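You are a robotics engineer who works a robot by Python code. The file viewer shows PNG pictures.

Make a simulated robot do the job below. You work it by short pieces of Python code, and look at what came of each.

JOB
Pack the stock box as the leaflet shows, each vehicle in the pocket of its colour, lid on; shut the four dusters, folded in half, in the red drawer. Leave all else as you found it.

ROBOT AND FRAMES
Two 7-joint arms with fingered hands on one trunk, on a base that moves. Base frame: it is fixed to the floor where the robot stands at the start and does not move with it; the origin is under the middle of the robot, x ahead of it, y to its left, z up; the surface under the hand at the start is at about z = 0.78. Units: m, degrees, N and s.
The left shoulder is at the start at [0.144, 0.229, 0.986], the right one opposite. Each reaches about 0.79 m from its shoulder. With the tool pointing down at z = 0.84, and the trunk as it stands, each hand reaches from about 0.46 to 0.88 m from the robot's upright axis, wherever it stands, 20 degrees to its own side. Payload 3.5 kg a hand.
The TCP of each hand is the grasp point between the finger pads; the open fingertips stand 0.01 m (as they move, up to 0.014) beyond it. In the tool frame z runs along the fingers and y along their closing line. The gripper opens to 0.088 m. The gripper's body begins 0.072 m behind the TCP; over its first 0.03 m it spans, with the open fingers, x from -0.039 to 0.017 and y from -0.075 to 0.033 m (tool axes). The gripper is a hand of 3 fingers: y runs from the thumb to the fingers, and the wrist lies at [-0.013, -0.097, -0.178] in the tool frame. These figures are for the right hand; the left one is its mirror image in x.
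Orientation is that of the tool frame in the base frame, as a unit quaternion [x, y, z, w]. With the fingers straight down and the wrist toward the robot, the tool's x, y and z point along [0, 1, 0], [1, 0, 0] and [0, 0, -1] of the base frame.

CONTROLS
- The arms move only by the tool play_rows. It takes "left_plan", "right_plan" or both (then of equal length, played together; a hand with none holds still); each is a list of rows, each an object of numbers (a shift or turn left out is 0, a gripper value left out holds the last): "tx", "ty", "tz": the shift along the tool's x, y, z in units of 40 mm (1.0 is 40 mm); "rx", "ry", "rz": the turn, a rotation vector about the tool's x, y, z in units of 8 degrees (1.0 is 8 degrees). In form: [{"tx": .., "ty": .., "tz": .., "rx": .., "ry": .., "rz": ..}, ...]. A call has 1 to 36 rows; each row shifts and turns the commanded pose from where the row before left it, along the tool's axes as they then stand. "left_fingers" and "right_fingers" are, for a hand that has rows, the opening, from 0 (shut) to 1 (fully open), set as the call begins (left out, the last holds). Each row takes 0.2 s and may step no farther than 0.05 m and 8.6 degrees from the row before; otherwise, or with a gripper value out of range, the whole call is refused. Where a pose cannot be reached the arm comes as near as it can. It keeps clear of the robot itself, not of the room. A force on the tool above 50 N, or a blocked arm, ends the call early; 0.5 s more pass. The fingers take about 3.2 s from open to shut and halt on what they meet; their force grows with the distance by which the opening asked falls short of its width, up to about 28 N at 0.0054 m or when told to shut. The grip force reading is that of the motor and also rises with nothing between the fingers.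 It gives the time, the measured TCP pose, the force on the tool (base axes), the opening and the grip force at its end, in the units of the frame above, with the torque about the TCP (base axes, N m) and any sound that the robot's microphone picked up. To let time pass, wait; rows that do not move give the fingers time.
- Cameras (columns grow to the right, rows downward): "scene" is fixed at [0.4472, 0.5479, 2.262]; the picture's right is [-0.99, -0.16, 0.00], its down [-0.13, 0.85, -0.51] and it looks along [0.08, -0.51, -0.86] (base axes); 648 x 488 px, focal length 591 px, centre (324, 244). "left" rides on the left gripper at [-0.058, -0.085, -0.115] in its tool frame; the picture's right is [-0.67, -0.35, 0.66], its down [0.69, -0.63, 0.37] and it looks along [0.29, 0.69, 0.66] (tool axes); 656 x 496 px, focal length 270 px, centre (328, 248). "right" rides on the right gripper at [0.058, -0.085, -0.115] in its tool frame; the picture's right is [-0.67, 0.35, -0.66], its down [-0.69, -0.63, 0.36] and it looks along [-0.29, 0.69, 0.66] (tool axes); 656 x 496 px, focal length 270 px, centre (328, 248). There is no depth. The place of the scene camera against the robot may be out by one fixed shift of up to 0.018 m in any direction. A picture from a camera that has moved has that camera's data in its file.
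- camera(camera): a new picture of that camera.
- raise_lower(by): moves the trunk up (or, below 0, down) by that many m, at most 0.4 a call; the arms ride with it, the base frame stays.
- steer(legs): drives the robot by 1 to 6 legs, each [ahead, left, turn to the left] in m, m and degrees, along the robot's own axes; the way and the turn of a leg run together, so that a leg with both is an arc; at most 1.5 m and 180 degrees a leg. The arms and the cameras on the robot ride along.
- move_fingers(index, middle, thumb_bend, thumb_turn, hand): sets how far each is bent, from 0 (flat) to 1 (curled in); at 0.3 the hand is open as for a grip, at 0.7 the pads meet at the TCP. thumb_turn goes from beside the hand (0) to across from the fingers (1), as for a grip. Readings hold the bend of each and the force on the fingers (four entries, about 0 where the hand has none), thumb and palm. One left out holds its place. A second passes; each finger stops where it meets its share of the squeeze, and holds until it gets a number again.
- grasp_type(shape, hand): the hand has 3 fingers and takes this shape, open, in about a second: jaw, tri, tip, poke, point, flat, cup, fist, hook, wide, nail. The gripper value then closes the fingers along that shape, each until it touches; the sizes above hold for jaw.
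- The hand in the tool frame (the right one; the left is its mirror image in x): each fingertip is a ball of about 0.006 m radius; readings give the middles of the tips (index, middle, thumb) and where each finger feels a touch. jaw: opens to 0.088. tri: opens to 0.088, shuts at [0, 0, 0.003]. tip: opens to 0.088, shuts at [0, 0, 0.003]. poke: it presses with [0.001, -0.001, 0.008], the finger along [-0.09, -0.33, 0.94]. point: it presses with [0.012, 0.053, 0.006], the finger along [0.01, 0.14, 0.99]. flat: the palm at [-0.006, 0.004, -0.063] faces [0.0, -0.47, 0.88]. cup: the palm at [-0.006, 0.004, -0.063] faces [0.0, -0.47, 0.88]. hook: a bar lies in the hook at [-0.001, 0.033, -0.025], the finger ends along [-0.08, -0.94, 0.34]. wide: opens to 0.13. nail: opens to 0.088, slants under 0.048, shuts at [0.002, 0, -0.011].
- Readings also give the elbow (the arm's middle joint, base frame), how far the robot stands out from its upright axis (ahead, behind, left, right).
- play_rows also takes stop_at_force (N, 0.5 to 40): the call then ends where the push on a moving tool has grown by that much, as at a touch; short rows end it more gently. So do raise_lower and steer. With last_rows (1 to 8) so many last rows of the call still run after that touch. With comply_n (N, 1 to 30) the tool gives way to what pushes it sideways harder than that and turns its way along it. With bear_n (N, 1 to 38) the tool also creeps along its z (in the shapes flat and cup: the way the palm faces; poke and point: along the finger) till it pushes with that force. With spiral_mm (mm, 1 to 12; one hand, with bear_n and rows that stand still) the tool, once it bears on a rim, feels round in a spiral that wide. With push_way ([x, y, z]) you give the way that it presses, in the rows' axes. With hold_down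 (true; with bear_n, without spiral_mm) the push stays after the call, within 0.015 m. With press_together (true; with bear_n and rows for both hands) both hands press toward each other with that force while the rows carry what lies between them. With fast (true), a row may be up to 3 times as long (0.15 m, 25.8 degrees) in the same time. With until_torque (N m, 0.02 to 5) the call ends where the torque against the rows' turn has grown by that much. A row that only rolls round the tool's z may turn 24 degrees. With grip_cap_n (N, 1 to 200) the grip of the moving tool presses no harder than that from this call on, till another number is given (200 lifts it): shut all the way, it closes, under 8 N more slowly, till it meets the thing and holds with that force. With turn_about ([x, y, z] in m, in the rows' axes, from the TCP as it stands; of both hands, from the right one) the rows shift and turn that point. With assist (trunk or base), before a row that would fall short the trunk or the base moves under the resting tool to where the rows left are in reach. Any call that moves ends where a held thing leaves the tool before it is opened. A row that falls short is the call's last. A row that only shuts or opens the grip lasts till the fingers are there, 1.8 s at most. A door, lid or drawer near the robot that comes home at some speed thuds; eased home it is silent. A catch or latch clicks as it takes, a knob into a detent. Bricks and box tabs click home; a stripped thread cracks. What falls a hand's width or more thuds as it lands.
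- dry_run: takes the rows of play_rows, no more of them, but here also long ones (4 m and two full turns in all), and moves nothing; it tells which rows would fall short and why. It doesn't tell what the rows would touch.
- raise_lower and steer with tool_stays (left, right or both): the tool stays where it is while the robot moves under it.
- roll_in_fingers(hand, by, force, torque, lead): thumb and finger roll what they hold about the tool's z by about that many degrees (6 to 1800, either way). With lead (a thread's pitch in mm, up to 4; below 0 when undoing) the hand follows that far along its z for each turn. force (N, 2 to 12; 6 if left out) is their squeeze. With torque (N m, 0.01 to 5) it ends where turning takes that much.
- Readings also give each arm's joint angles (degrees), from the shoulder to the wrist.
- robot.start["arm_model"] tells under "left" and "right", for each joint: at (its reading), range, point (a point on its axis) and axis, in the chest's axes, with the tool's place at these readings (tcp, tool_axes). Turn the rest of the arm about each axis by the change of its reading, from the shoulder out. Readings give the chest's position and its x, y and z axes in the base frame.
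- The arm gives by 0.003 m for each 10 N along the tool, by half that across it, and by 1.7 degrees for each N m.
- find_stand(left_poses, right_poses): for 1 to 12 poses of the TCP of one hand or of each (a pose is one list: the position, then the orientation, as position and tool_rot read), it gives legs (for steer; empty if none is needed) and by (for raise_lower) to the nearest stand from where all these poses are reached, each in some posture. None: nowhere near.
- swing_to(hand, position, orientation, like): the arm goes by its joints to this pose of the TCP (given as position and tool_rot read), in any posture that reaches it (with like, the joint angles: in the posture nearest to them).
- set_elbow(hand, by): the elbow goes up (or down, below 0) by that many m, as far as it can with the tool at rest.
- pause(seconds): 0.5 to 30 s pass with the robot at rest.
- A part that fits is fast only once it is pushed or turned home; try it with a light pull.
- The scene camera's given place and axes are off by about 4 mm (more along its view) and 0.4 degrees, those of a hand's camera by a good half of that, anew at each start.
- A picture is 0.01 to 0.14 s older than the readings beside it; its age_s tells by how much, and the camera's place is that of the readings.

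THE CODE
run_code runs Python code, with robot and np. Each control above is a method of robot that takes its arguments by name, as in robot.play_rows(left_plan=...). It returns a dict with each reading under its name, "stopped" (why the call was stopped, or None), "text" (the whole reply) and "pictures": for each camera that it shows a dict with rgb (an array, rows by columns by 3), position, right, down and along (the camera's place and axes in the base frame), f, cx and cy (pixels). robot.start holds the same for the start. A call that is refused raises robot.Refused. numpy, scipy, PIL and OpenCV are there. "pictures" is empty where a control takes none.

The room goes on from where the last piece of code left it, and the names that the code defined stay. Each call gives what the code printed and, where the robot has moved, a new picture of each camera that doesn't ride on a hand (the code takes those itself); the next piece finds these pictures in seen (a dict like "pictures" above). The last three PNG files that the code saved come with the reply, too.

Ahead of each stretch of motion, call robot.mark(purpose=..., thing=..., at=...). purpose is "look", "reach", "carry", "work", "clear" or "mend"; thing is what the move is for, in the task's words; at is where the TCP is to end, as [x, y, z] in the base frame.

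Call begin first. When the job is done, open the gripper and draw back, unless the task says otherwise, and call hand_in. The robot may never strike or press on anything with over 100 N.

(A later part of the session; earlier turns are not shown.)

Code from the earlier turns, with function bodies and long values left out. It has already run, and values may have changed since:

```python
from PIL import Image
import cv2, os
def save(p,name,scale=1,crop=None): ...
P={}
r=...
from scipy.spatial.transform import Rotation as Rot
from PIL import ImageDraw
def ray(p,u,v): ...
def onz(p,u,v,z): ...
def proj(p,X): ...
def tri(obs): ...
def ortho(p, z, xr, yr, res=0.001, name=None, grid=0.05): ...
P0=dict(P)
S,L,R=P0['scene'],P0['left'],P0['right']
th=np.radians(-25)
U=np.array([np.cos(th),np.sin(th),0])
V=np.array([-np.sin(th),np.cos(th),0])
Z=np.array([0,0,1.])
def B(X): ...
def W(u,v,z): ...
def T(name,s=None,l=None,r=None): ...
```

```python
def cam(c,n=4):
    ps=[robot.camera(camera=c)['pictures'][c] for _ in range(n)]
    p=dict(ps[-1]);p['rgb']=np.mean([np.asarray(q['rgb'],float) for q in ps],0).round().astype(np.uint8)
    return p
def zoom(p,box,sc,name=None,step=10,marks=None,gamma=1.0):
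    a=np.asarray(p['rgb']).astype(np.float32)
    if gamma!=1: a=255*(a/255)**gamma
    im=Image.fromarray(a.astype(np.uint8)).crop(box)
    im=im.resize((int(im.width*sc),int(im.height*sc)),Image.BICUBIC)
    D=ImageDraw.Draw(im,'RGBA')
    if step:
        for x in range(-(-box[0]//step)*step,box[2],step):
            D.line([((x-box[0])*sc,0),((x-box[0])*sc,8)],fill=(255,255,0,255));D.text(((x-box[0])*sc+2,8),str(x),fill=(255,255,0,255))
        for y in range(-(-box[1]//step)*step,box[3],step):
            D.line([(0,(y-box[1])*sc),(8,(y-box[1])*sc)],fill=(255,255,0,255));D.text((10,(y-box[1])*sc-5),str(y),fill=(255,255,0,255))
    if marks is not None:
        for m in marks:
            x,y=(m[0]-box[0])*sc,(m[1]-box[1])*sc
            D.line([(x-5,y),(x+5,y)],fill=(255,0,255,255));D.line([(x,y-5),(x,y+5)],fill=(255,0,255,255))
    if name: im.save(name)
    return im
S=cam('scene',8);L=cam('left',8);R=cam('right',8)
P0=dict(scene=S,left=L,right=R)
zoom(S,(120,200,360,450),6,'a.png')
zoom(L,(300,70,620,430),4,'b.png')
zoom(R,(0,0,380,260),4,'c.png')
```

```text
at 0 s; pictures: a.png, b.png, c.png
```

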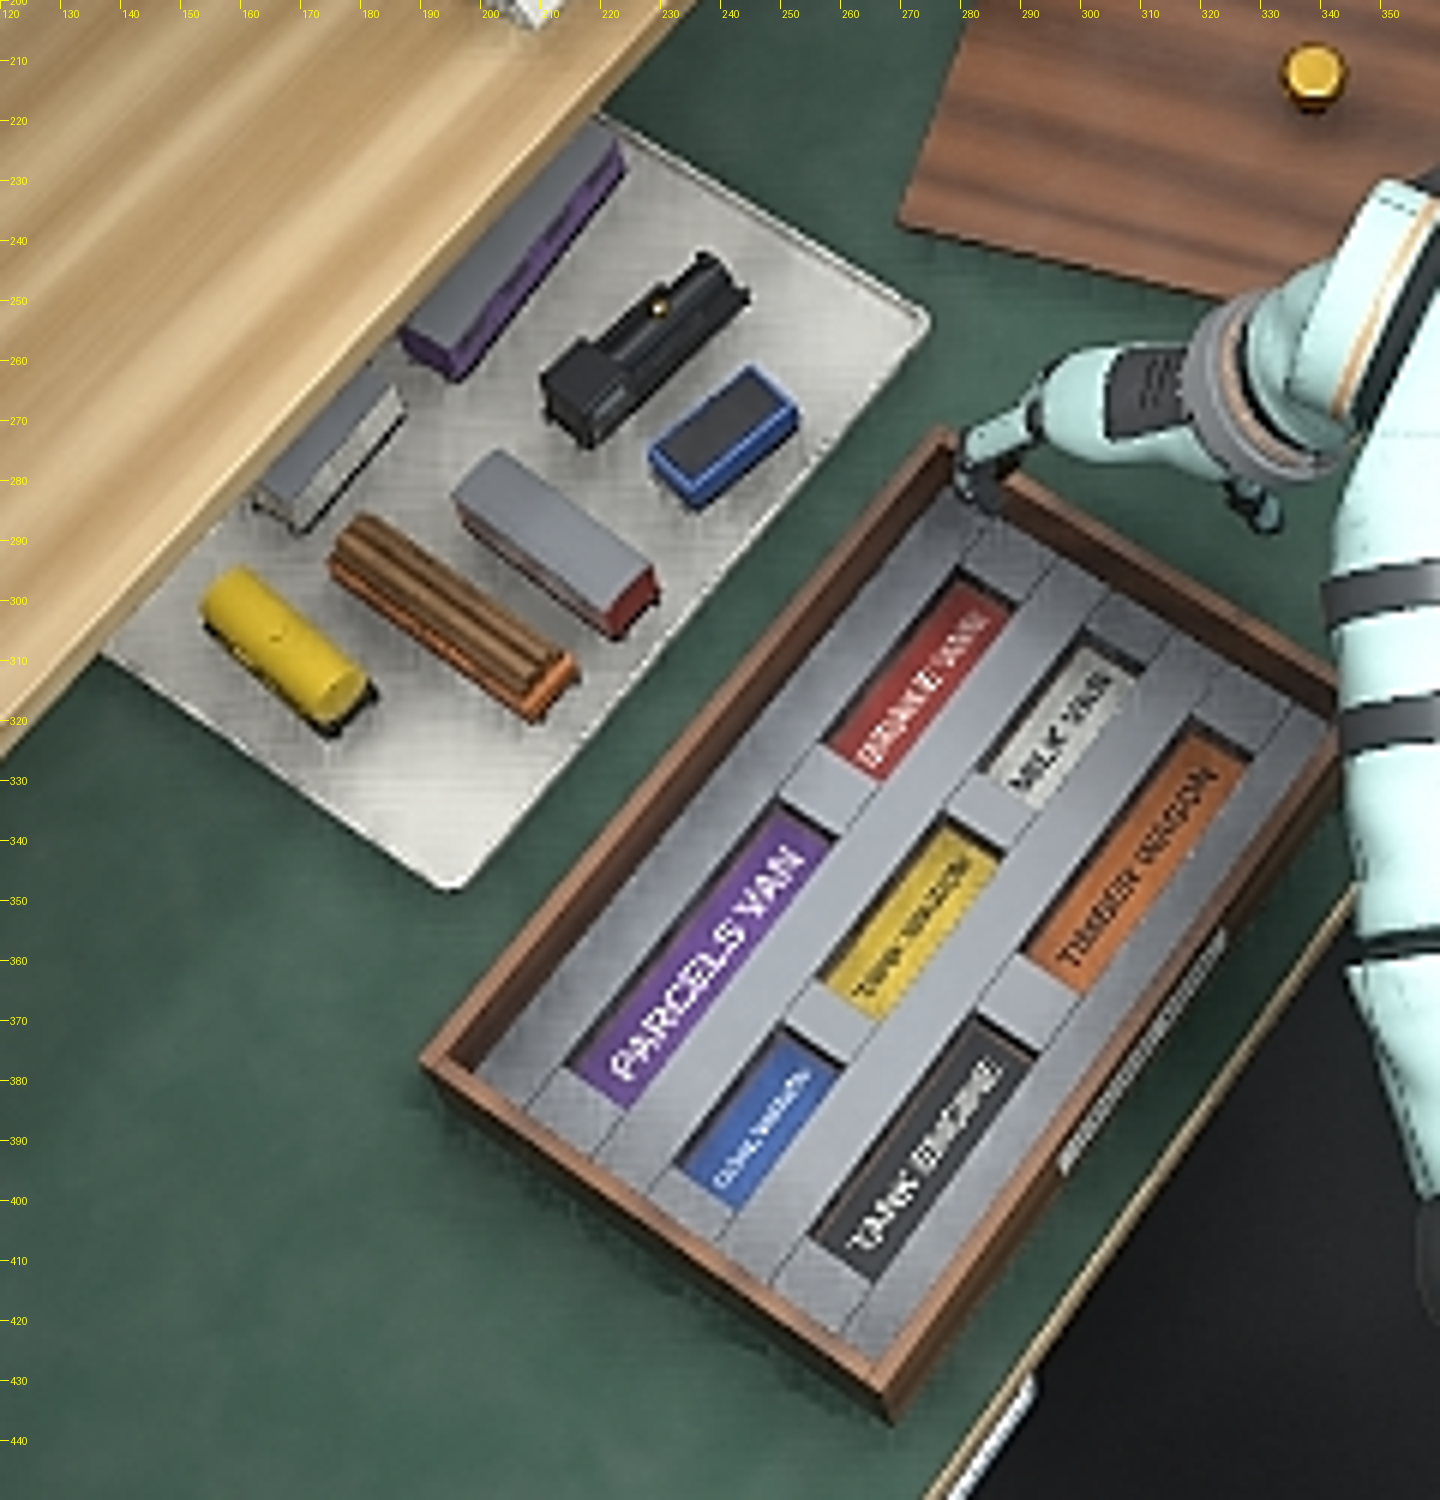

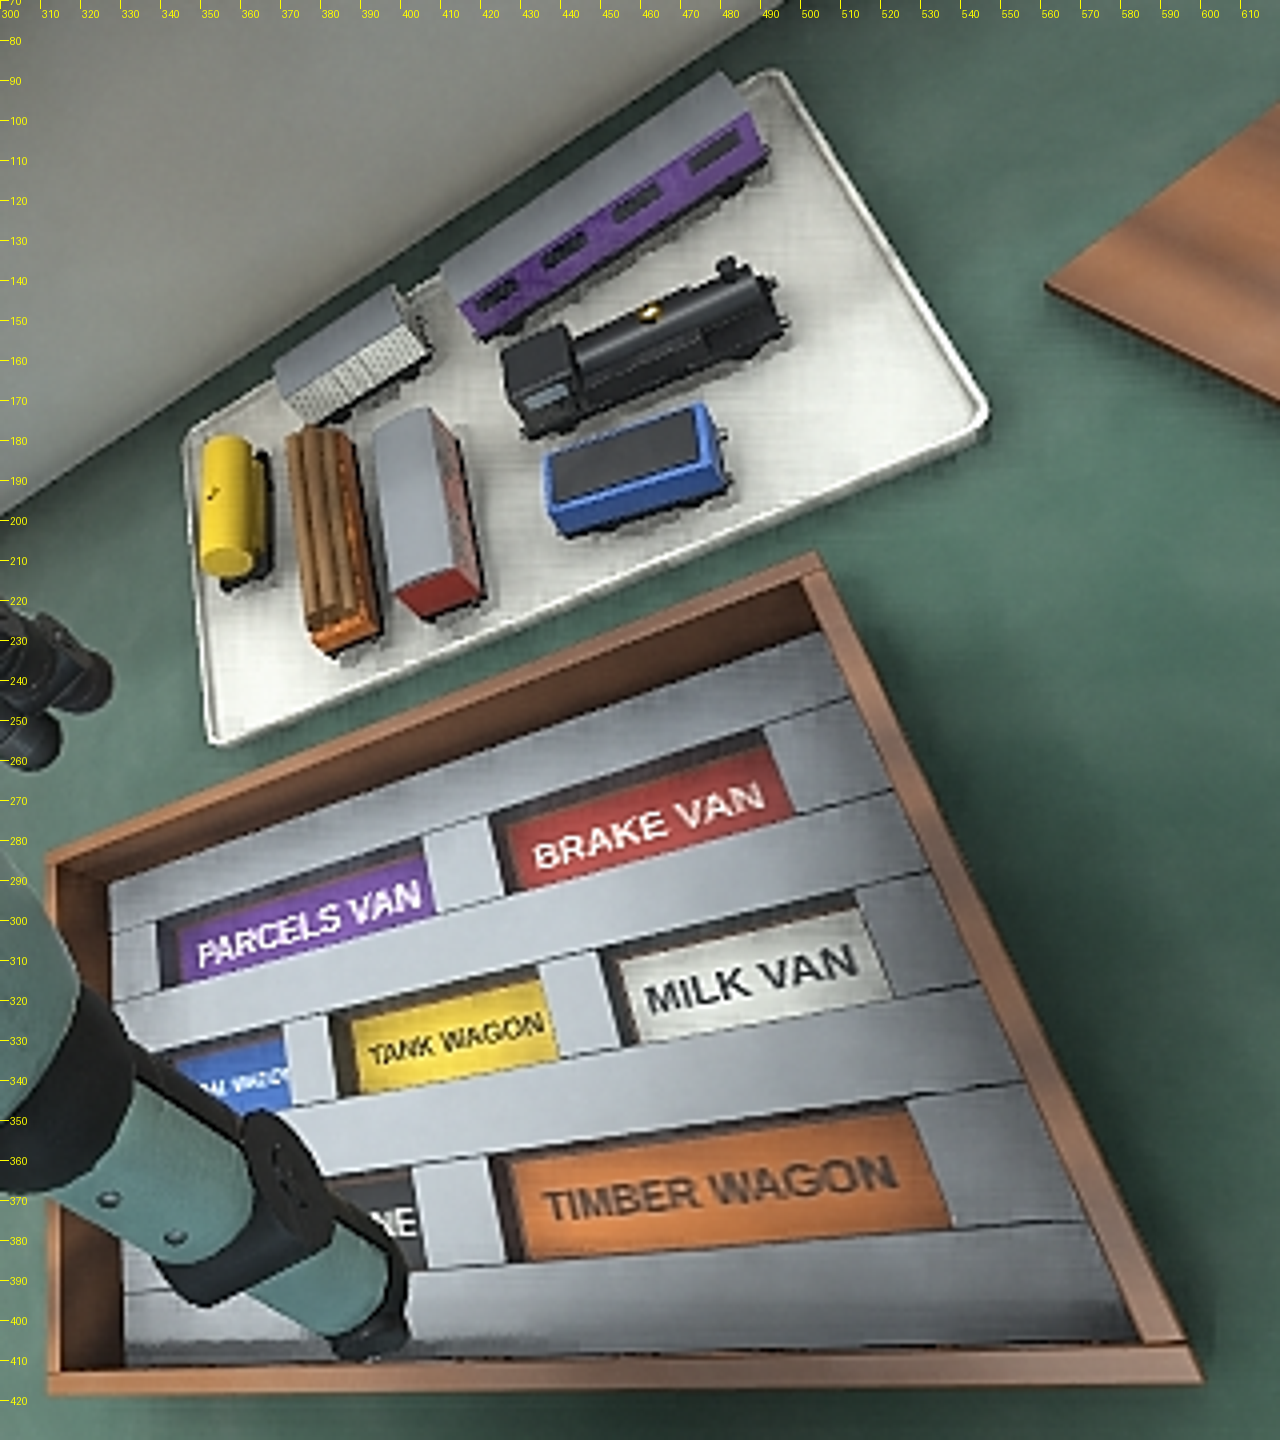

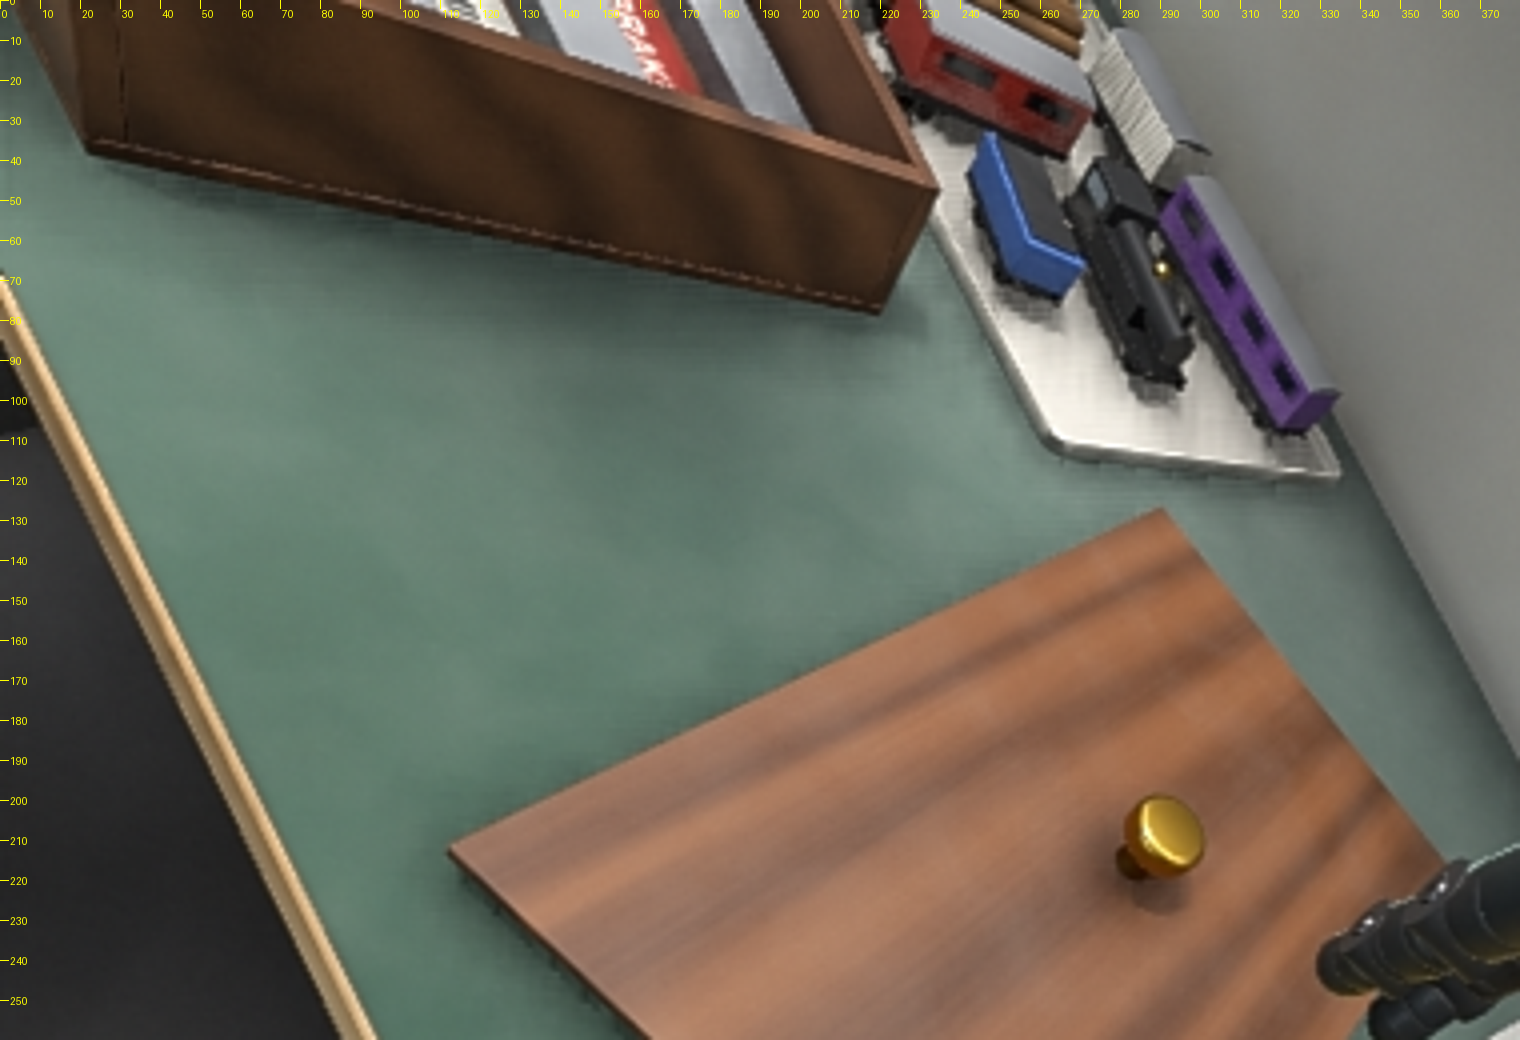

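```python
from scipy.optimize import least_squares
for k in P0: P0[k]['name']=k
_cam=cam
def cam(c,n=4):
    p=_cam(c,n);p['name']=c;return p
CAL={k:np.zeros(6) for k in ['scene','left','right']}
def fix(p,cal=None):
    c=(cal or CAL)[p['name']]
    M=np.stack([p['right'],p['down'],p['along']],1)
    u_,_,vt=np.linalg.svd(M);M=u_@vt
    q=dict(p);q['position']=np.array(p['position'])+M@c[:3]
    M2=M@Rot.from_rotvec(c[3:]).as_matrix()
    q['right'],q['down'],q['along']=M2.T
    return q
OBS={}
def add(name,p,uv): OBS.setdefault(name,[]).append((p,uv[0],uv[1]))
def A(name,s=None,l=None,r=None):
    if s:add(name,S,(120+s[0]/6,200+s[1]/6))
    if l:add(name,L,(300+l[0]/4,70+l[1]/4))
    if r:add(name,R,(r[0]/4,r[1]/4))
A('rimBR',(943,424),(817,550),(940,187));A('rimBL',(418,1060),(46,858));A('rimFL',(884,1405),(47,1394))
A('lid1',(897,220),(1044,285),(1163,507))
A('pk_brakeFR',(958,566),(765,729));A('pk_brakeNR',(1019,606),(796,815));A('pk_brakeFL',(819,742),(488,815));A('pk_brakeNL',(880,785),(505,897))
A('pk_parcFR',(778,795),(422,836));A('pk_parcNR',(840,837),(438,915));A('pk_parcFL',(563,1066),(155,921));A('pk_parcNL',(626,1112),(160,989))
A('pk_milkFR',(1086,627),(857,889));A('pk_milkNR',(1146,668),(893,998));A('pk_milkFL',(975,770),(599,949));A('pk_milkNL',(1035,811),(623,1048))
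A('pk_tankFR',(946,812),(539,963));A('pk_tankNR',(1007,853),(560,1060));A('pk_tankFL',(814,977),(328,1014));A('pk_tankNL',(877,1022),(338,1101))
A('pk_timbFR',(1194,714),(907,1098));A('pk_timbNR',(1255,757),(953,1229));A('pk_timbFL',(1018,950),(487,1155));A('pk_timbNL',(1081,996),(507,1265))
A('dome',(659,308),(650,312),(1162,268));A('knob',(1314,72),None,(1168,833))
def A2(name,s=None,l=None,r=None):
    if s:add(name,S,(s[0]/2.5,s[1]/2.5))
    if l:add(name,L,(l[0]/2,l[1]/2))
    if r:add(name,R,(r[0]/2,r[1]/2))
A2('lid2',(976,659),None,(223,425))
A2('tb_y1',(889,451),None,(670,585));A2('tb_y2',(1053,544),None,(401,758));A2('tb_y3',(989,330),None,(802,842))
A2('tb_w',(953,315),None,(822,793));A2('tb_r',(1004,306),None,(830,885));A2('tb_b',(967,294),None,(846,833));A2('tb_w2',(851,434),None,(700,555))
A2('shelfc',(112,1022),(243,474));A2('leafBR',(786,231),None,(1176,228))
GROUPS=['pk_','tb_','rim','lid']
def BA(verbose=True):
    names=[n for n in OBS if len(OBS[n])>1]
    X0=np.array([tri([(fix(p),u,v) for p,u,v in OBS[n]])[0] for n in names])
    ks=['scene','left','right']
    sig={'scene':[.011]*3+[np.radians(.35)]*3,'left':[.002]*3+[np.radians(.22)]*3,'right':[.002]*3+[np.radians(.22)]*3}
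    def res(x):
        cal={k:x[6*i:6*i+6] for i,k in enumerate(ks)}
        X=x[18:].reshape(-1,3);out=[];cache={}
        for n,Xi in zip(names,X):
            for p,u,v in OBS[n]:
                if id(p) not in cache:cache[id(p)]=fix(p,cal)
                out+=list((proj(cache[id(p)],Xi)-[u,v])/0.5)
        for k in ks: out+=list(cal[k]/sig[k])
        for g in GROUPS:
            z=np.array([Xi[2] for n,Xi in zip(names,X) if n.startswith(g)])
            if len(z)>1: out+=list((z-z.mean())/0.0005)
        return np.array(out)
    s=least_squares(res,np.r_[np.concatenate([CAL[k] for k in ks]),X0.ravel()],loss='soft_l1',x_scale=0.01)
    for i,k in enumerate(ks):CAL[k]=s.x[6*i:6*i+6]
    PT={n:X for n,X in zip(names,s.x[18:].reshape(-1,3))}
    for k in ks:print(k,CAL[k][:3]*1000,np.degrees(CAL[k][3:]))
    if verbose:
        for n in names:print(n,B(PT[n]),[np.round(proj(fix(p),PT[n])-[u,v],1).tolist() for p,u,v in OBS[n]])
    return PT
PT=BA()
```

```text
scene [ 7.0347 -6.0927  3.6351] [-0.7507  0.152  -0.3486]
left [-0.2519 -0.6124  1.1464] [ 0.1701  0.0325 -0.1666]
right [-0.2856  0.3967 -1.0449] [ 0.1059 -0.018   0.112 ]
rimBR [0.6867 0.1348 0.8439] [[-0.8, -0.1], [0.1, 0.3], [-0.0, 0.1]]
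rimBL [0.6854 0.4911 0.8438] [[0.3, 0.8], [0.0, -0.7]]
rimFL [0.4504 0.4905 0.8437] [[-0.4, -1.4], [-0.2, 0.4]]
lid1 [0.7882 0.0381 0.7918] [[-0.3, 0.1], [0.2, -0.3], [-0.3, -0.2]]
pk_brakeFR [0.6498 0.172  0.804 ] [[0.4, -0.1], [-0.2, -0.1]]
pk_brakeNR [0.6159 0.1727 0.804 ] [[0.2, -0.2], [-0.1, 0.0]]
pk_brakeFL [0.6504 0.2765 0.8041] [[-0.1, 0.0], [0.1, 0.0]]
pk_brakeNL [0.6151 0.2772 0.8041] [[0.2, 0.2], [-0.0, -0.2]]
pk_parcFR [0.6503 0.3062 0.8041] [[-0.2, -0.0], [0.1, 0.1]]
pk_parcNR [0.6152 0.3061 0.8041] [[0.2, 0.1], [-0.1, -0.1]]
pk_parcFL [0.6502 0.4529 0.8041] [[-0.2, 0.1], [0.2, 0.1]]
pk_parcNL [0.6158 0.4527 0.8041] [[0.1, -0.1], [-0.1, 0.0]]
pk_milkFR [0.5863 0.1641 0.8041] [[-0.2, -0.4], [-0.0, 0.2]]
pk_milkNR [0.5514 0.166  0.8041] [[0.1, 0.1], [-0.0, -0.0]]
pk_milkFL [0.5864 0.2476 0.8041] [[-0.1, -0.2], [-0.0, 0.1]]
pk_milkNL [0.5512 0.2483 0.8041] [[0.6, 0.2], [-0.1, -0.2]]
pk_tankFR [0.5861 0.2703 0.8041] [[-0.3, -0.5], [-0.0, 0.3]]
pk_tankNR [0.5509 0.2709 0.8041] [[0.3, 0.1], [-0.1, -0.1]]
pk_tankFL [0.5859 0.3626 0.8041] [[0.2, 0.2], [-0.0, -0.2]]
pk_tankNL [0.5508 0.3632 0.8041] [[0.6, 0.5], [-0.0, -0.4]]
pk_timbFR [0.5225 0.1724 0.8041] [[-0.4, -0.1], [0.0, 0.1]]
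pk_timbNR [0.4873 0.1735 0.8041] [[0.2, 0.1], [-0.0, -0.1]]
pk_timbFL [0.5225 0.3046 0.8042] [[-0.3, 0.2], [0.2, 0.0]]
pk_timbNL [0.4869 0.3053 0.8041] [[0.4, 0.3], [0.0, -0.2]]
dome [0.8361 0.153  0.8268] [[-0.2, -0.1], [0.1, 0.3], [0.2, -0.1]]
knob [ 0.6599 -0.1324  0.8177] [[0.0, 0.1], [0.1, 0.0]]
lid2 [ 0.4526 -0.0832  0.792 ] [[0.0, 0.5], [0.1, 0.1]]
tb_y1 [ 0.6948 -0.2805  0.7815] [[0.2, -0.4], [-0.1, -0.1]]
tb_y2 [ 0.4608 -0.2742  0.7816] [[-0.3, -0.0], [-0.0, 0.1]]
tb_y3 [ 0.6924 -0.5161  0.7816] [[-0.0, -0.1], [-0.1, 0.0]]
tb_w [ 0.7438 -0.5112  0.7815] [[0.1, -0.0], [0.0, -0.0]]
tb_r [ 0.6982 -0.5603  0.7816] [[-0.7, 0.2], [0.0, 0.2]]
tb_b [ 0.7475 -0.5533  0.7815] [[0.2, -0.1], [-0.0, -0.1]]
tb_w2 [ 0.7475 -0.2741  0.7815] [[0.0, 0.0], [0.0, -0.0]]
shelfc [0.7661 0.7295 1.1382] [[-0.2, -0.5], [0.0, 0.8]]
leafBR [ 0.8029 -0.2174  1.1458] [[-0.1, 0.1], [0.1, 0.0]]
at 0 s; pictures: none, as the robot has not moved
```

```python
def orthoB(p,z,ur,vr,res=0.001,name=None,grid=0.05,gamma=1,marks=None):
    p=fix(p)
    xs=np.arange(ur[1],ur[0],-res)-res/2;ys=np.arange(vr[1],vr[0],-res)-res/2
    XX,YY=np.meshgrid(xs,ys,indexing='ij')
    X=XX[...,None]*U+YY[...,None]*V+z*Z
    uv=proj(p,X).astype(np.float32)
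    zc=(X-np.array(p['position']))@np.array(p['along'])
    uv[zc<=0]=-100
    a=np.asarray(p['rgb']).astype(np.float32)
    a=(255*(a/255)**gamma).astype(np.uint8)
    im=cv2.remap(a,uv[...,0]-0.5,uv[...,1]-0.5,cv2.INTER_CUBIC)
    I=Image.fromarray(im);D=ImageDraw.Draw(I,'RGBA')
    if grid:
        for x in np.arange(np.ceil(ur[0]/grid)*grid,ur[1],grid):
            r=(ur[1]-x)/res;D.line([(0,r),(I.width,r)],fill=(255,255,255,50));D.text((2,r),'%.2f'%x,fill=(255,255,0,255))
        for y in np.arange(np.ceil(vr[0]/grid)*grid,vr[1],grid):
            c=(vr[1]-y)/res;D.line([(c,0),(c,I.height)],fill=(255,255,255,50));D.text((c+2,2),'%.2f'%y,fill=(255,255,0,255))
    if marks is not None:
        for m in marks:
            r=(ur[1]-m[0])/res;c=(vr[1]-m[1])/res
            D.line([(c-5,r),(c+5,r)],fill=(255,0,255,255));D.line([(c,r-5),(c,r+5)],fill=(255,0,255,255))
    if name:I.save(name)
    return I
zoom(S,(220,150,648,488),3.5,'a.png',20,gamma=0.55)
orthoB(L,0.812,(0.72,1.02),(0.03,0.47),0.0003,'b.png',0.02)
orthoB(S,0.812,(0.72,1.02),(0.03,0.47),0.0003,'c.png',0.02)
def Rdown(yaw,tilt=0,roll=0):
    # yaw (deg) of tool y against U, about z; tilt>0 leans the fingers toward tool +y
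    a=np.radians(yaw);y=np.cos(a)*U+np.sin(a)*V;z=-Z;x=np.cross(y,z)
    return Rot.from_matrix(np.stack([x,y,z],1))*Rot.from_euler('x',-tilt,degrees=True)*Rot.from_euler('y',roll,degrees=True)
def pose(u,v,z,Rr): return list(W(u,v,z))+list(Rr.as_quat())
ps=[pose(0.93,0.18,0.80,Rdown(0)),pose(0.93,0.32,0.80,Rdown(0)),pose(0.90,0.37,0.80,Rdown(-90)),pose(0.84,0.27,0.80,Rdown(-90)),pose(0.505,0.24,0.81,Rdown(0)),pose(0.505,0.40,0.81,Rdown(0))]
print(robot.find_stand(left_poses=ps)['text'])
ps=[pose(0.93,0.18,0.80,Rdown(0)),pose(0.93,0.32,0.80,Rdown(0)),pose(0.90,0.37,0.80,Rdown(90)),pose(0.84,0.27,0.80,Rdown(90)),pose(0.505,0.24,0.81,Rdown(0)),pose(0.505,0.40,0.81,Rdown(0))]
print(robot.find_stand(right_poses=ps)['text'])
```

```text
legs: None
by: None
legs: [[0.15, -0.225, 0.0], [0.0, 0.0, 60.0]]
by: 0.0
at 0 s; pictures: scene, a.png, b.png, c.png
```

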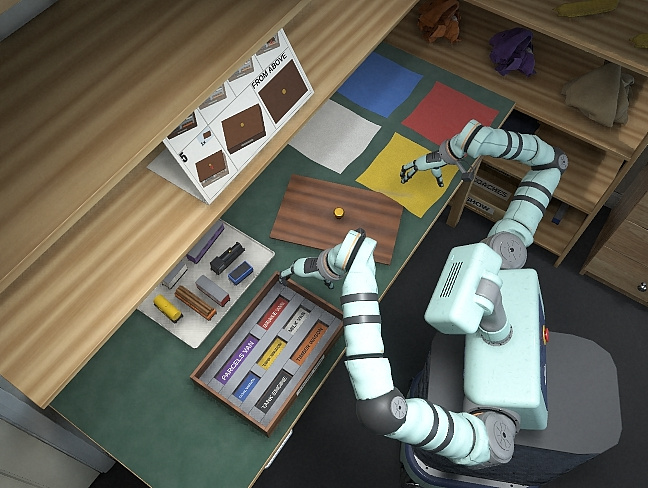

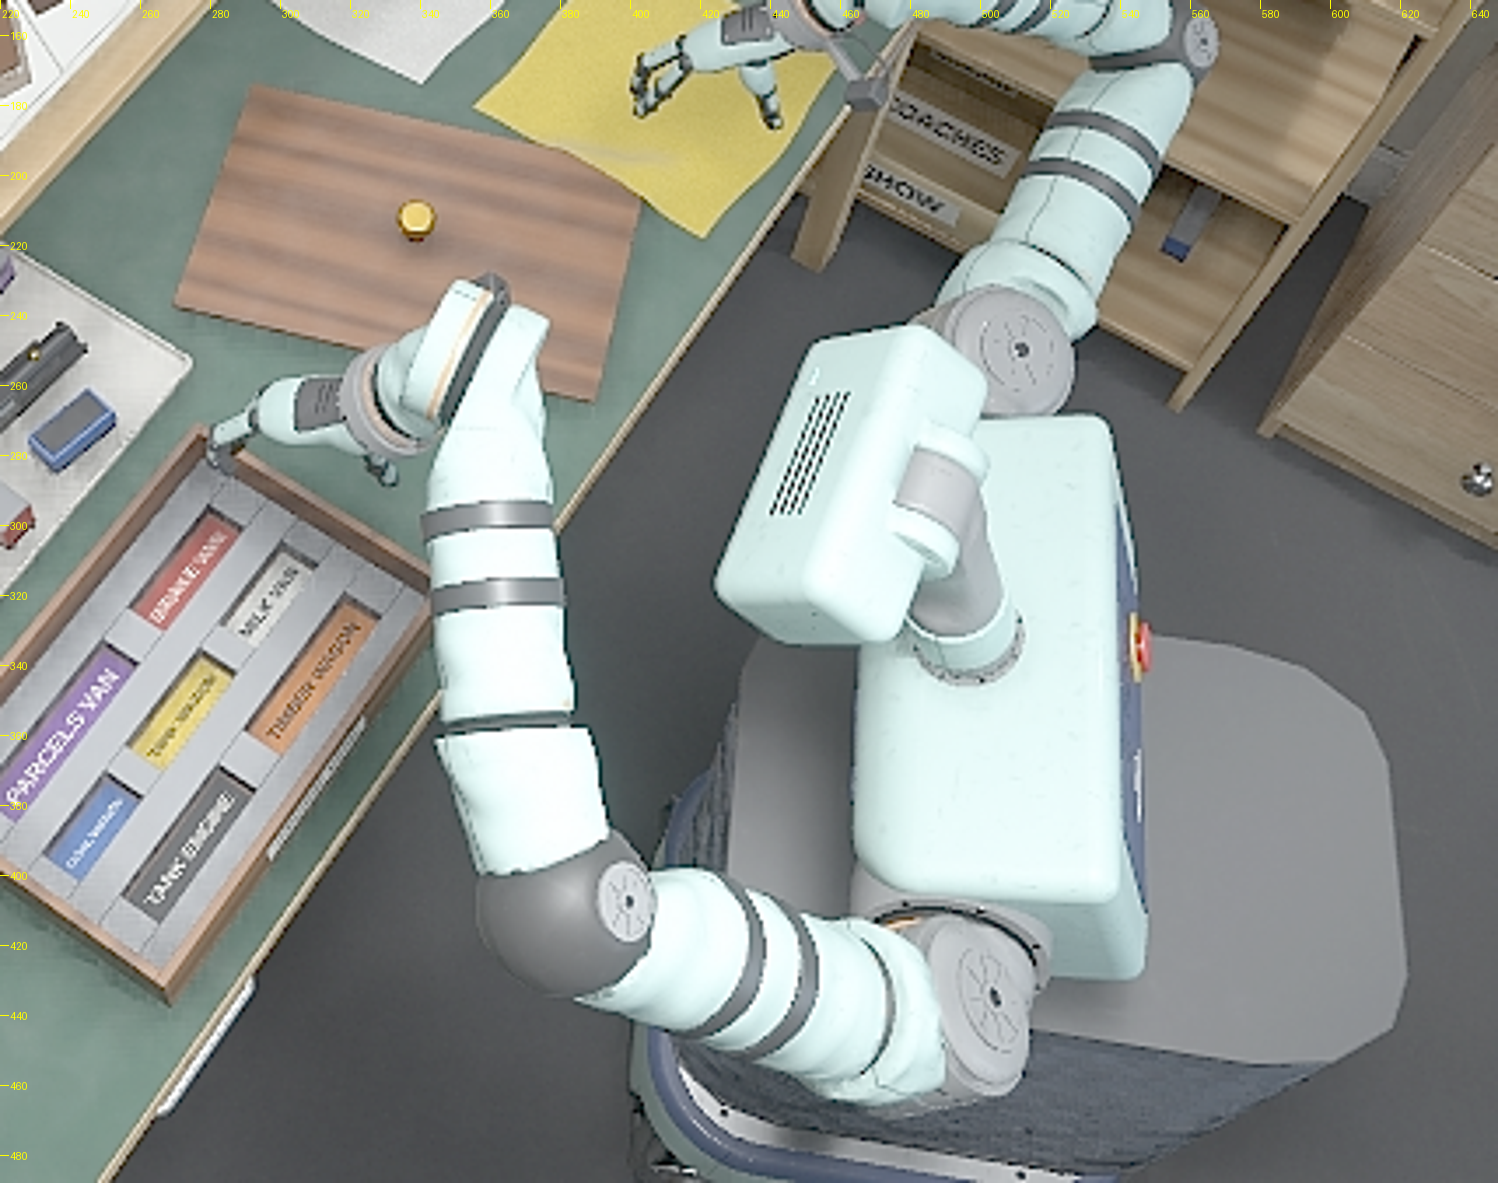

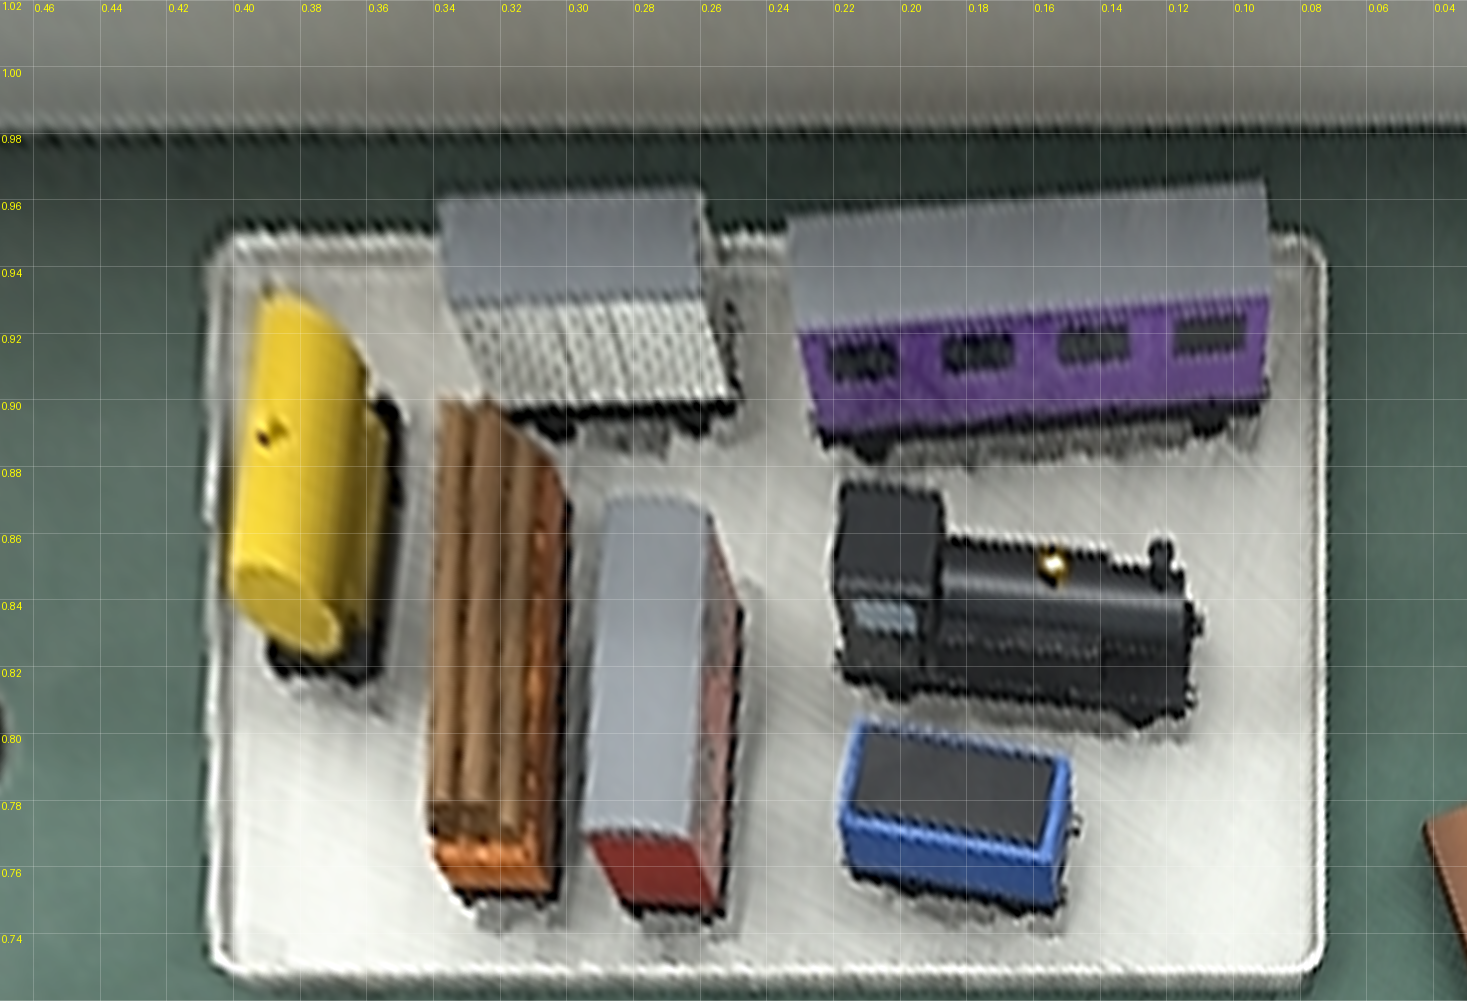

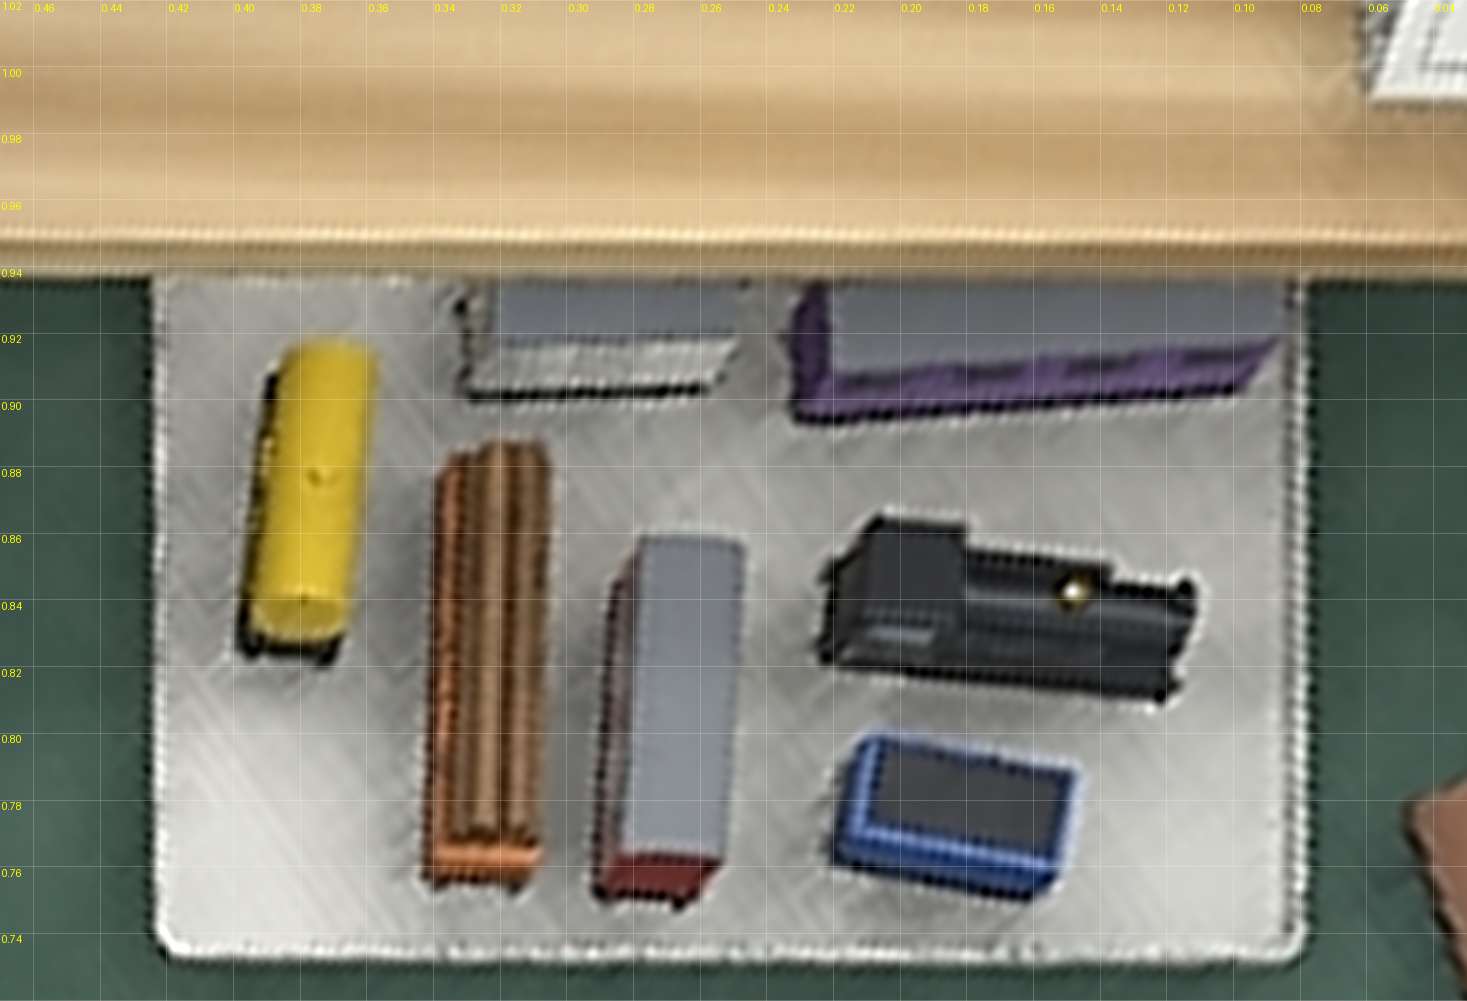

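```python
AM=robot.start['arm_model']
def rotm(ax,a):
    K=np.array([[0,-ax[2],ax[1]],[ax[2],0,-ax[0]],[-ax[1],ax[0],0]])
    return np.eye(3)+np.sin(a)*K+(1-np.cos(a))*K@K
ARM={}
for h in AM:
    m=AM[h];ax=np.array(m['axis']);ax/=np.linalg.norm(ax,axis=1)[:,None]
    Tm=np.array(m['tool_axes']).T;u_,_,vt=np.linalg.svd(Tm)
    ARM[h]=dict(q0=np.array(m['at']),rng=np.array(m['range']),pt=np.array(m['point']),ax=ax,tcp=np.array(m['tcp']),R=u_@vt)
def FKc(h,q):
    a=ARM[h];Rm=np.eye(3);t=np.zeros(3);pts=[];axs=[]
    for i in range(7):
        pts.append(Rm@a['pt'][i]+t);axs.append(Rm@a['ax'][i])
        Ri=rotm(a['ax'][i],np.radians(q[i]-a['q0'][i]));ti=a['pt'][i]-Ri@a['pt'][i]
        t=Rm@ti+t;Rm=Rm@Ri
    return Rm@a['tcp']+t,Rm@a['R'],np.array(pts),np.array(axs)
def FK(h,q,ch):
    p,Rm,pts,axs=FKc(h,q);c,C=ch
    return C@p+c,C@Rm,pts@C.T+c,axs@C.T
def chest(r): return np.array(r['chest position']),np.array(r['chest axes']).T
ST=robot.start
ch0=chest(ST)
for h in ARM:
    p,Rm,pts,axs=FK(h,ST[h+'_joint angles'],ch0)
    print(h,p,ST[h+'_position'],Rot.from_matrix(Rm).as_quat());print(pts)
    print(np.linalg.norm(np.diff(pts,axis=0),axis=1))
def IK(h,p,Rm,ch,q,iters=60,null=0.3):
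    a=ARM[h];q=np.array(q,float);lo,hi=a['rng'].T;mid=(lo+hi)/2;half=(hi-lo)/2
    for it in range(iters):
        pp,RR,pts,axs=FK(h,q,ch)
        e=np.r_[p-pp,0.2*Rot.from_matrix(Rm@RR.T).as_rotvec()]
        J=np.vstack([np.cross(axs,pp-pts).T,0.2*axs.T])
        Ji=J.T@np.linalg.inv(J@J.T+1e-4*np.eye(6))
        s=(q-mid)/half
        g=-null*s**5*(1 if it<iters-8 else 0)
        dq=Ji@e+(np.eye(7)-np.linalg.pinv(J)@J)@g
        m=np.abs(dq).max()
        if m>0.3:dq*=0.3/m
        q=np.clip(q+np.degrees(dq),lo,hi)
    pp,RR,pts,axs=FK(h,q,ch)
    return q,np.linalg.norm(p-pp),np.degrees(Rot.from_matrix(Rm@RR.T).magnitude()),pts
def chest_at(u,v,hd,ch=ch0,ref=(-0.0039,-0.002,0.2),dz=0):
    Rz=Rot.from_euler('z',hd-25-ref[2],degrees=True).as_matrix()
    return Rz@(ch[0]-[ref[0],ref[1],0])+W(u,v,dz),Rz@ch[1]
# base outline from the scene picture
Sf=fix(S)
for nm,uv,zs in [('top rear-left',(620,441),(0.5,0.6,0.7)),('top rear right',(612,356),(0.5,0.6,0.7)),('top front right',(432,342),(0.5,0.6,0.7)),('skirt front',(401,440),(0.1,0.2)),('skirt fr',(421,372),(0.1,0.2)),('skirt fl',(410,475),(0.1,0.2)),('head front',(425,320),(1.1,1.2,1.3))]:
    print(nm,[onz(Sf,*uv,z).round(3) for z in zs])
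for nm,uv,zs in [('handle R',(292,431),(0.65,0.7,0.74)),('handle L',(266,468),(0.65,0.7,0.74)),('leg',(454,227),(0,)),('shelfunit',(557,267),(0,)),('cab',(583,275),(0,)),('cab2',(648,307),(0,))]:
    print(nm,[B(onz(Sf,*uv,z)).round(3) for z in zs])
```

```text
left [ 0.5568 -0.0159  1.1039] [0.5606, -0.0178, 1.1008] [0.7067 0.7075 0.0007 0.0025]
[[ 0.1217  0.173   0.9568]
 [ 0.1444  0.2294  0.9859]
 [ 0.2118  0.245   1.044 ]
 [ 0.372   0.253   1.1838]
 [ 0.4139  0.1782  1.2268]
 [ 0.4591 -0.0029  1.2812]
 [ 0.4924 -0.003   1.2375]]
[0.0674 0.0904 0.2128 0.0959 0.1944 0.0549]
right [ 0.3216 -0.4178  0.9881] [0.3254, -0.4192, 0.9852] [0.7079 0.7063 0.0009 0.0007]
[[ 0.1217 -0.173   0.9568]
 [ 0.1101 -0.2382  0.9692]
 [ 0.0702 -0.3189  0.9764]
 [-0.0042 -0.5148  1.0133]
 [ 0.0708 -0.5044  1.0723]
 [ 0.2244 -0.4304  1.1657]
 [ 0.2575 -0.4304  1.1219]]
[0.0674 0.0903 0.2128 0.096  0.1944 0.055 ]
top rear-left [array([-0.355,  0.042,  0.5  ]), array([-0.31,  0.07,  0.6 ]), array([-0.265,  0.099,  0.7  ])]
top rear right [array([-0.353, -0.217,  0.5  ]), array([-0.308, -0.174,  0.6  ]), array([-0.263, -0.131,  0.7  ])]
top front right [array([ 0.204, -0.172,  0.5  ]), array([ 0.217, -0.131,  0.6  ]), array([ 0.231, -0.091,  0.7  ])]
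skirt front [array([0.232, 0.052, 0.1  ]), array([0.242, 0.074, 0.2  ])]
skirt fr [array([ 0.182, -0.207,  0.1  ]), array([ 0.194, -0.173,  0.2  ])]
skirt fl [array([0.19 , 0.164, 0.1  ]), array([0.202, 0.181, 0.2  ])]
head front [array([0.303, 0.024, 1.1  ]), array([0.315, 0.068, 1.2  ]), array([0.327, 0.113, 1.3  ])]
handle R [array([0.436, 0.424, 0.65 ]), array([0.428, 0.432, 0.7  ]), array([0.421, 0.438, 0.74 ])]
handle L [array([0.437, 0.537, 0.65 ]), array([0.429, 0.542, 0.7  ]), array([0.422, 0.545, 0.74 ])]
leg [array([ 0.465, -0.816,  0.   ])]
shelfunit [array([ 0.001, -0.888,  0.   ])]
cab [array([-0.107, -0.915,  0.   ])]
cab2 [array([-0.389, -0.926,  0.   ])]
at 0 s; pictures: none, as the robot has not moved
```

```python
import time
VEH=dict(coal=((0.778,0.186),0,(0.568,0.423)),engine=((0.836,0.17),0,(0.505,0.393)),parcels=((0.922,0.165),0,(0.633,0.3795)),milk=((0.922,0.292),0,(0.5688,0.2065)),
 brake=((0.803,0.274),90,(0.633,0.2246)),timber=((0.82,0.324),90,(0.505,0.239)),tank=((0.87,0.379),90,(0.5684,0.3168)))
QN={'left':np.array([90,50,-80,80,130,-110,60.]),'right':np.array([90,50,80,80,130,-110,60.])}
rng=np.random.default_rng(0)
def margin(h,q):
    lo,hi=ARM[h]['rng'].T;return np.minimum(q-lo,hi-q)
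def allIK(h,p,Rm,ch,n=30):
    out=[]
    lo,hi=ARM[h]['rng'].T
    for i in range(n):
        q,e,ea,pts=IK(h,p,Rm,ch,lo+(hi-lo)*rng.uniform(.1,.9,7),60)
        if e<0.002 and ea<1 and not any(np.abs(q-o[0]).max()<15 for o in out):out.append((q,pts))
    return out
t=time.time()
for h in ['left','right']:
    ch=chest_at(0.13,0.28,0)
    for nm,p,yaw in [('far',(0.92,0.29,0.81),0),('near',(0.505,0.24 if h=='left' else 0.39,0.81),0),('side',(0.82,0.32,0.81),-90 if h=='left' else 90)]:
        print(h,nm)
        for q,pts in allIK(h,W(*p),Rdown(yaw).as_matrix(),ch,20):print('  ',q.round(0),margin(h,q).min().round(),B(pts[3]).round(2))
print(time.time()-t)
```

```text
left far
   [113.  19. -71.  33.  84. -75.  64.] 31.0 [0.58 0.46 0.98]
   [ 121.   19. -101.   33. -106.   64. -152.] 20.0 [0.58 0.45 1.01]
   [114. -12.  72.  33. -43. -75.  29.] 11.0 [0.54 0.36 0.95]
   [104.  -3.  23.  32.   3. -86.  44.] 20.0 [0.56 0.4  0.93]
   [109.  16. -53.  32.  70. -80.  63.] 30.0 [0.58 0.45 0.96]
   [103.   7. -13.  32.  35. -88.  55.] 30.0 [0.57 0.43 0.93]
left near
   [ 146.   27.  -96.  133. -132.   97.  -70.] 11.0 [0.53 0.46 1.15]
   [148.  27. -97. 133. 106. -95. 168.] 4.0 [0.53 0.46 1.15]
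left side
   [ 132.   31. -138.   49. -150.  -71.  -66.] 9.0 [0.57 0.51 1.07]
   [108.  -8.  72.  49. 104. 140.  36.] 15.0 [0.55 0.38 0.93]
   [120.  -9. 101.  49.  86. 128.  34.] 14.0 [0.55 0.37 0.97]
   [  95.   26.  -27.   48.  115. -109.  -21.] 46.0 [0.58 0.53 0.91]
   [106.  36. -64.  49. -92.  88.  96.] 47.0 [0.58 0.56 0.97]
   [114.  38. -86.  49. -68.  79.  94.] 47.0 [0.58 0.56 1.  ]
right far
   [109.  -2.  19.  21.   4. -80.  46.] 19.0 [0.56 0.17 0.96]
   [109.   3.  -5.  21.  26. -81.  51.] 19.0 [0.56 0.16 0.96]
   [113.  11. -59.  22.  74. -75.  59.] 20.0 [0.57 0.14 0.97]
   [ 121.   12. -100.   22. -104.   66. -157.] 15.0 [0.57 0.14 0.99]
right near
   [ 148.   16.  -94.  118. -128.   96.  -74.] 22.0 [0.52 0.16 1.14]
   [ 115.   12.  -72.  118.  125. -153. -172.] 0.0 [0.57 0.14 0.98]
   [148.  16. -95. 118. 110. -95. 163.] 9.0 [0.51 0.16 1.14]
right side
   [ 101.    8.   -6.   34.   90. -111.  -25.] 31.0 [0.57 0.12 0.93]
   [115.  24. -80.  35. -75.  82.  95.] 33.0 [0.58 0.08 0.99]
   [ 118.  -10.   94.   35.   -3. -115.  -49.] 13.0 [0.55 0.19 0.97]
   [ 104.   16.  -34.   34.  113. -100.  -27.] 32.0 [0.58 0.1  0.94]
   [119. -10.  96.  35.  99. 115.  55.] 13.0 [0.55 0.19 0.97]
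   [110.  22. -64.  34. -94.  87.  96.] 32.0 [0.58 0.08 0.97]
   [ 108.   -7.   52.   34.   38. -122.  -34.] 16.0 [0.55 0.17 0.93]
4.316493511199951
at 0 s; pictures: none, as the robot has not moved
```

```python
def evalstand(h,u,v,hd,names=None):
    ch=chest_at(u,v,hd);out={}
    sy=-90 if h=='left' else 90
    for n,(pk,yaw,pl) in VEH.items():
        if names and n not in names:continue
        q,e,ea,pts=IK(h,W(*pk,0.81),Rdown(sy if yaw else 0).as_matrix(),ch,[110,20,-60,40,80,-90,40],25)
        m1=margin(h,q).min() if e<0.002 else -e*1000
        q2,e,ea,pts=IK(h,W(*pl,0.81),Rdown(0).as_matrix(),ch,[140,30,-85,100,110,-100,110],25)
        m2=margin(h,q2).min() if e<0.002 else -e*1000
        out[n]=(round(m1),round(m2))
    return out
t=time.time();res=[]
for h,vs in [('left',[0.1,0.2,0.3,0.4]),('right',[0.15,0.25,0.35,0.45])]:
  for u in [0.06,0.1,0.14]:
    for v in vs:
        for hd in ([-30,-15,0,15] if h=='left' else [-15,0,15,30]):
            o=evalstand(h,u,v,hd,['parcels','timber','engine','tank'])
            res.append((min(min(x) for x in o.values()),h,u,v,hd,o))
res.sort(key=lambda x:-x[0])
for r_ in res[:25]:print(r_)
print(time.time()-t)
```

```text
(-30, 'right', 0.1, 0.15, 30, {'engine': (42, 3), 'parcels': (67, 19), 'timber': (49, -30), 'tank': (-2, 4)})
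(-30, 'right', 0.14, 0.15, 15, {'engine': (49, 9), 'parcels': (68, 24), 'timber': (49, 0), 'tank': (-30, 9)})
(-32, 'right', 0.14, 0.15, 30, {'engine': (32, 0), 'parcels': (55, 12), 'timber': (49, -32), 'tank': (46, 0)})
(-37, 'right', 0.06, 0.15, 30, {'engine': (53, 7), 'parcels': (59, 26), 'timber': (43, -12), 'tank': (-37, 11)})
(-47, 'right', 0.06, 0.25, 15, {'engine': (63, 10), 'parcels': (42, 34), 'timber': (15, -29), 'tank': (-47, 17)})
(-48, 'right', 0.14, 0.25, 0, {'engine': (58, 10), 'parcels': (51, 30), 'timber': (30, 0), 'tank': (-48, 15)})
(-56, 'left', 0.1, 0.4, -15, {'engine': (11, -39), 'parcels': (-56, 14), 'timber': (49, 6), 'tank': (24, 11)})
(-59, 'right', 0.1, 0.15, 15, {'engine': (60, 13), 'parcels': (51, 31), 'timber': (19, 0), 'tank': (-59, 15)})
(-61, 'right', 0.1, 0.25, 15, {'engine': (50, 4), 'parcels': (63, 25), 'timber': (49, -61), 'tank': (-22, 11)})
(-62, 'left', 0.14, 0.4, -15, {'engine': (37, -62), 'parcels': (-31, 7), 'timber': (47, 1), 'tank': (44, 3)})
(-62, 'right', 0.1, 0.35, 0, {'engine': (65, 10), 'parcels': (35, 32), 'timber': (9, -62), 'tank': (-52, 11)})
(-65, 'left', 0.06, 0.2, 0, {'engine': (27, -54), 'parcels': (-65, 20), 'timber': (-25, 6), 'tank': (-61, 9)})
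(-66, 'left', 0.14, 0.2, 15, {'engine': (17, -63), 'parcels': (-66, 18), 'timber': (-14, 9), 'tank': (-51, 9)})
(-68, 'right', 0.06, 0.45, 0, {'engine': (60, 4), 'parcels': (-26, 27), 'timber': (-26, -56), 'tank': (-68, 8)})
(-70, 'right', 0.14, 0.45, -15, {'engine': (64, 6), 'parcels': (-10, 27), 'timber': (-15, -70), 'tank': (-59, 7)})
(-72, 'left', 0.1, 0.3, 0, {'engine': (-9, -47), 'parcels': (-72, 18), 'timber': (9, 11), 'tank': (-35, 14)})
(-74, 'left', 0.06, 0.1, 0, {'engine': (53, -44), 'parcels': (-38, 20), 'timber': (-30, -33), 'tank': (-74, 5)})
(-76, 'left', 0.14, 0.1, 15, {'engine': (38, -76), 'parcels': (-34, 16), 'timber': (-14, -31), 'tank': (-45, 2)})
(-79, 'right', 0.14, 0.35, -15, {'engine': (53, 16), 'parcels': (-13, 42), 'timber': (-26, -12), 'tank': (-79, 20)})
(-80, 'right', 0.1, 0.25, 0, {'engine': (62, 15), 'parcels': (16, 38), 'timber': (-23, 5), 'tank': (-80, 23)})
(-81, 'right', 0.06, 0.35, 0, {'engine': (61, 18), 'parcels': (-23, 40), 'timber': (-32, -16), 'tank': (-81, 18)})
(-84, 'left', 0.06, 0.4, -15, {'engine': (-25, -11), 'parcels': (-84, 21), 'timber': (18, 11), 'tank': (-29, 19)})
(-84, 'left', 0.1, 0.1, 15, {'engine': (28, -17), 'parcels': (-69, 26), 'timber': (-45, 2), 'tank': (-84, 11)})
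(-88, 'left', 0.14, 0.3, 0, {'engine': (29, -88), 'parcels': (-43, 10), 'timber': (46, 4), 'tank': (9, 7)})
(-88, 'right', 0.1, 0.45, -15, {'engine': (49, 12), 'parcels': (-49, 36), 'timber': (-45, -16), 'tank': (-88, 16)})
9.654269456863403
at 0 s; pictures: none, as the robot has not moved
```

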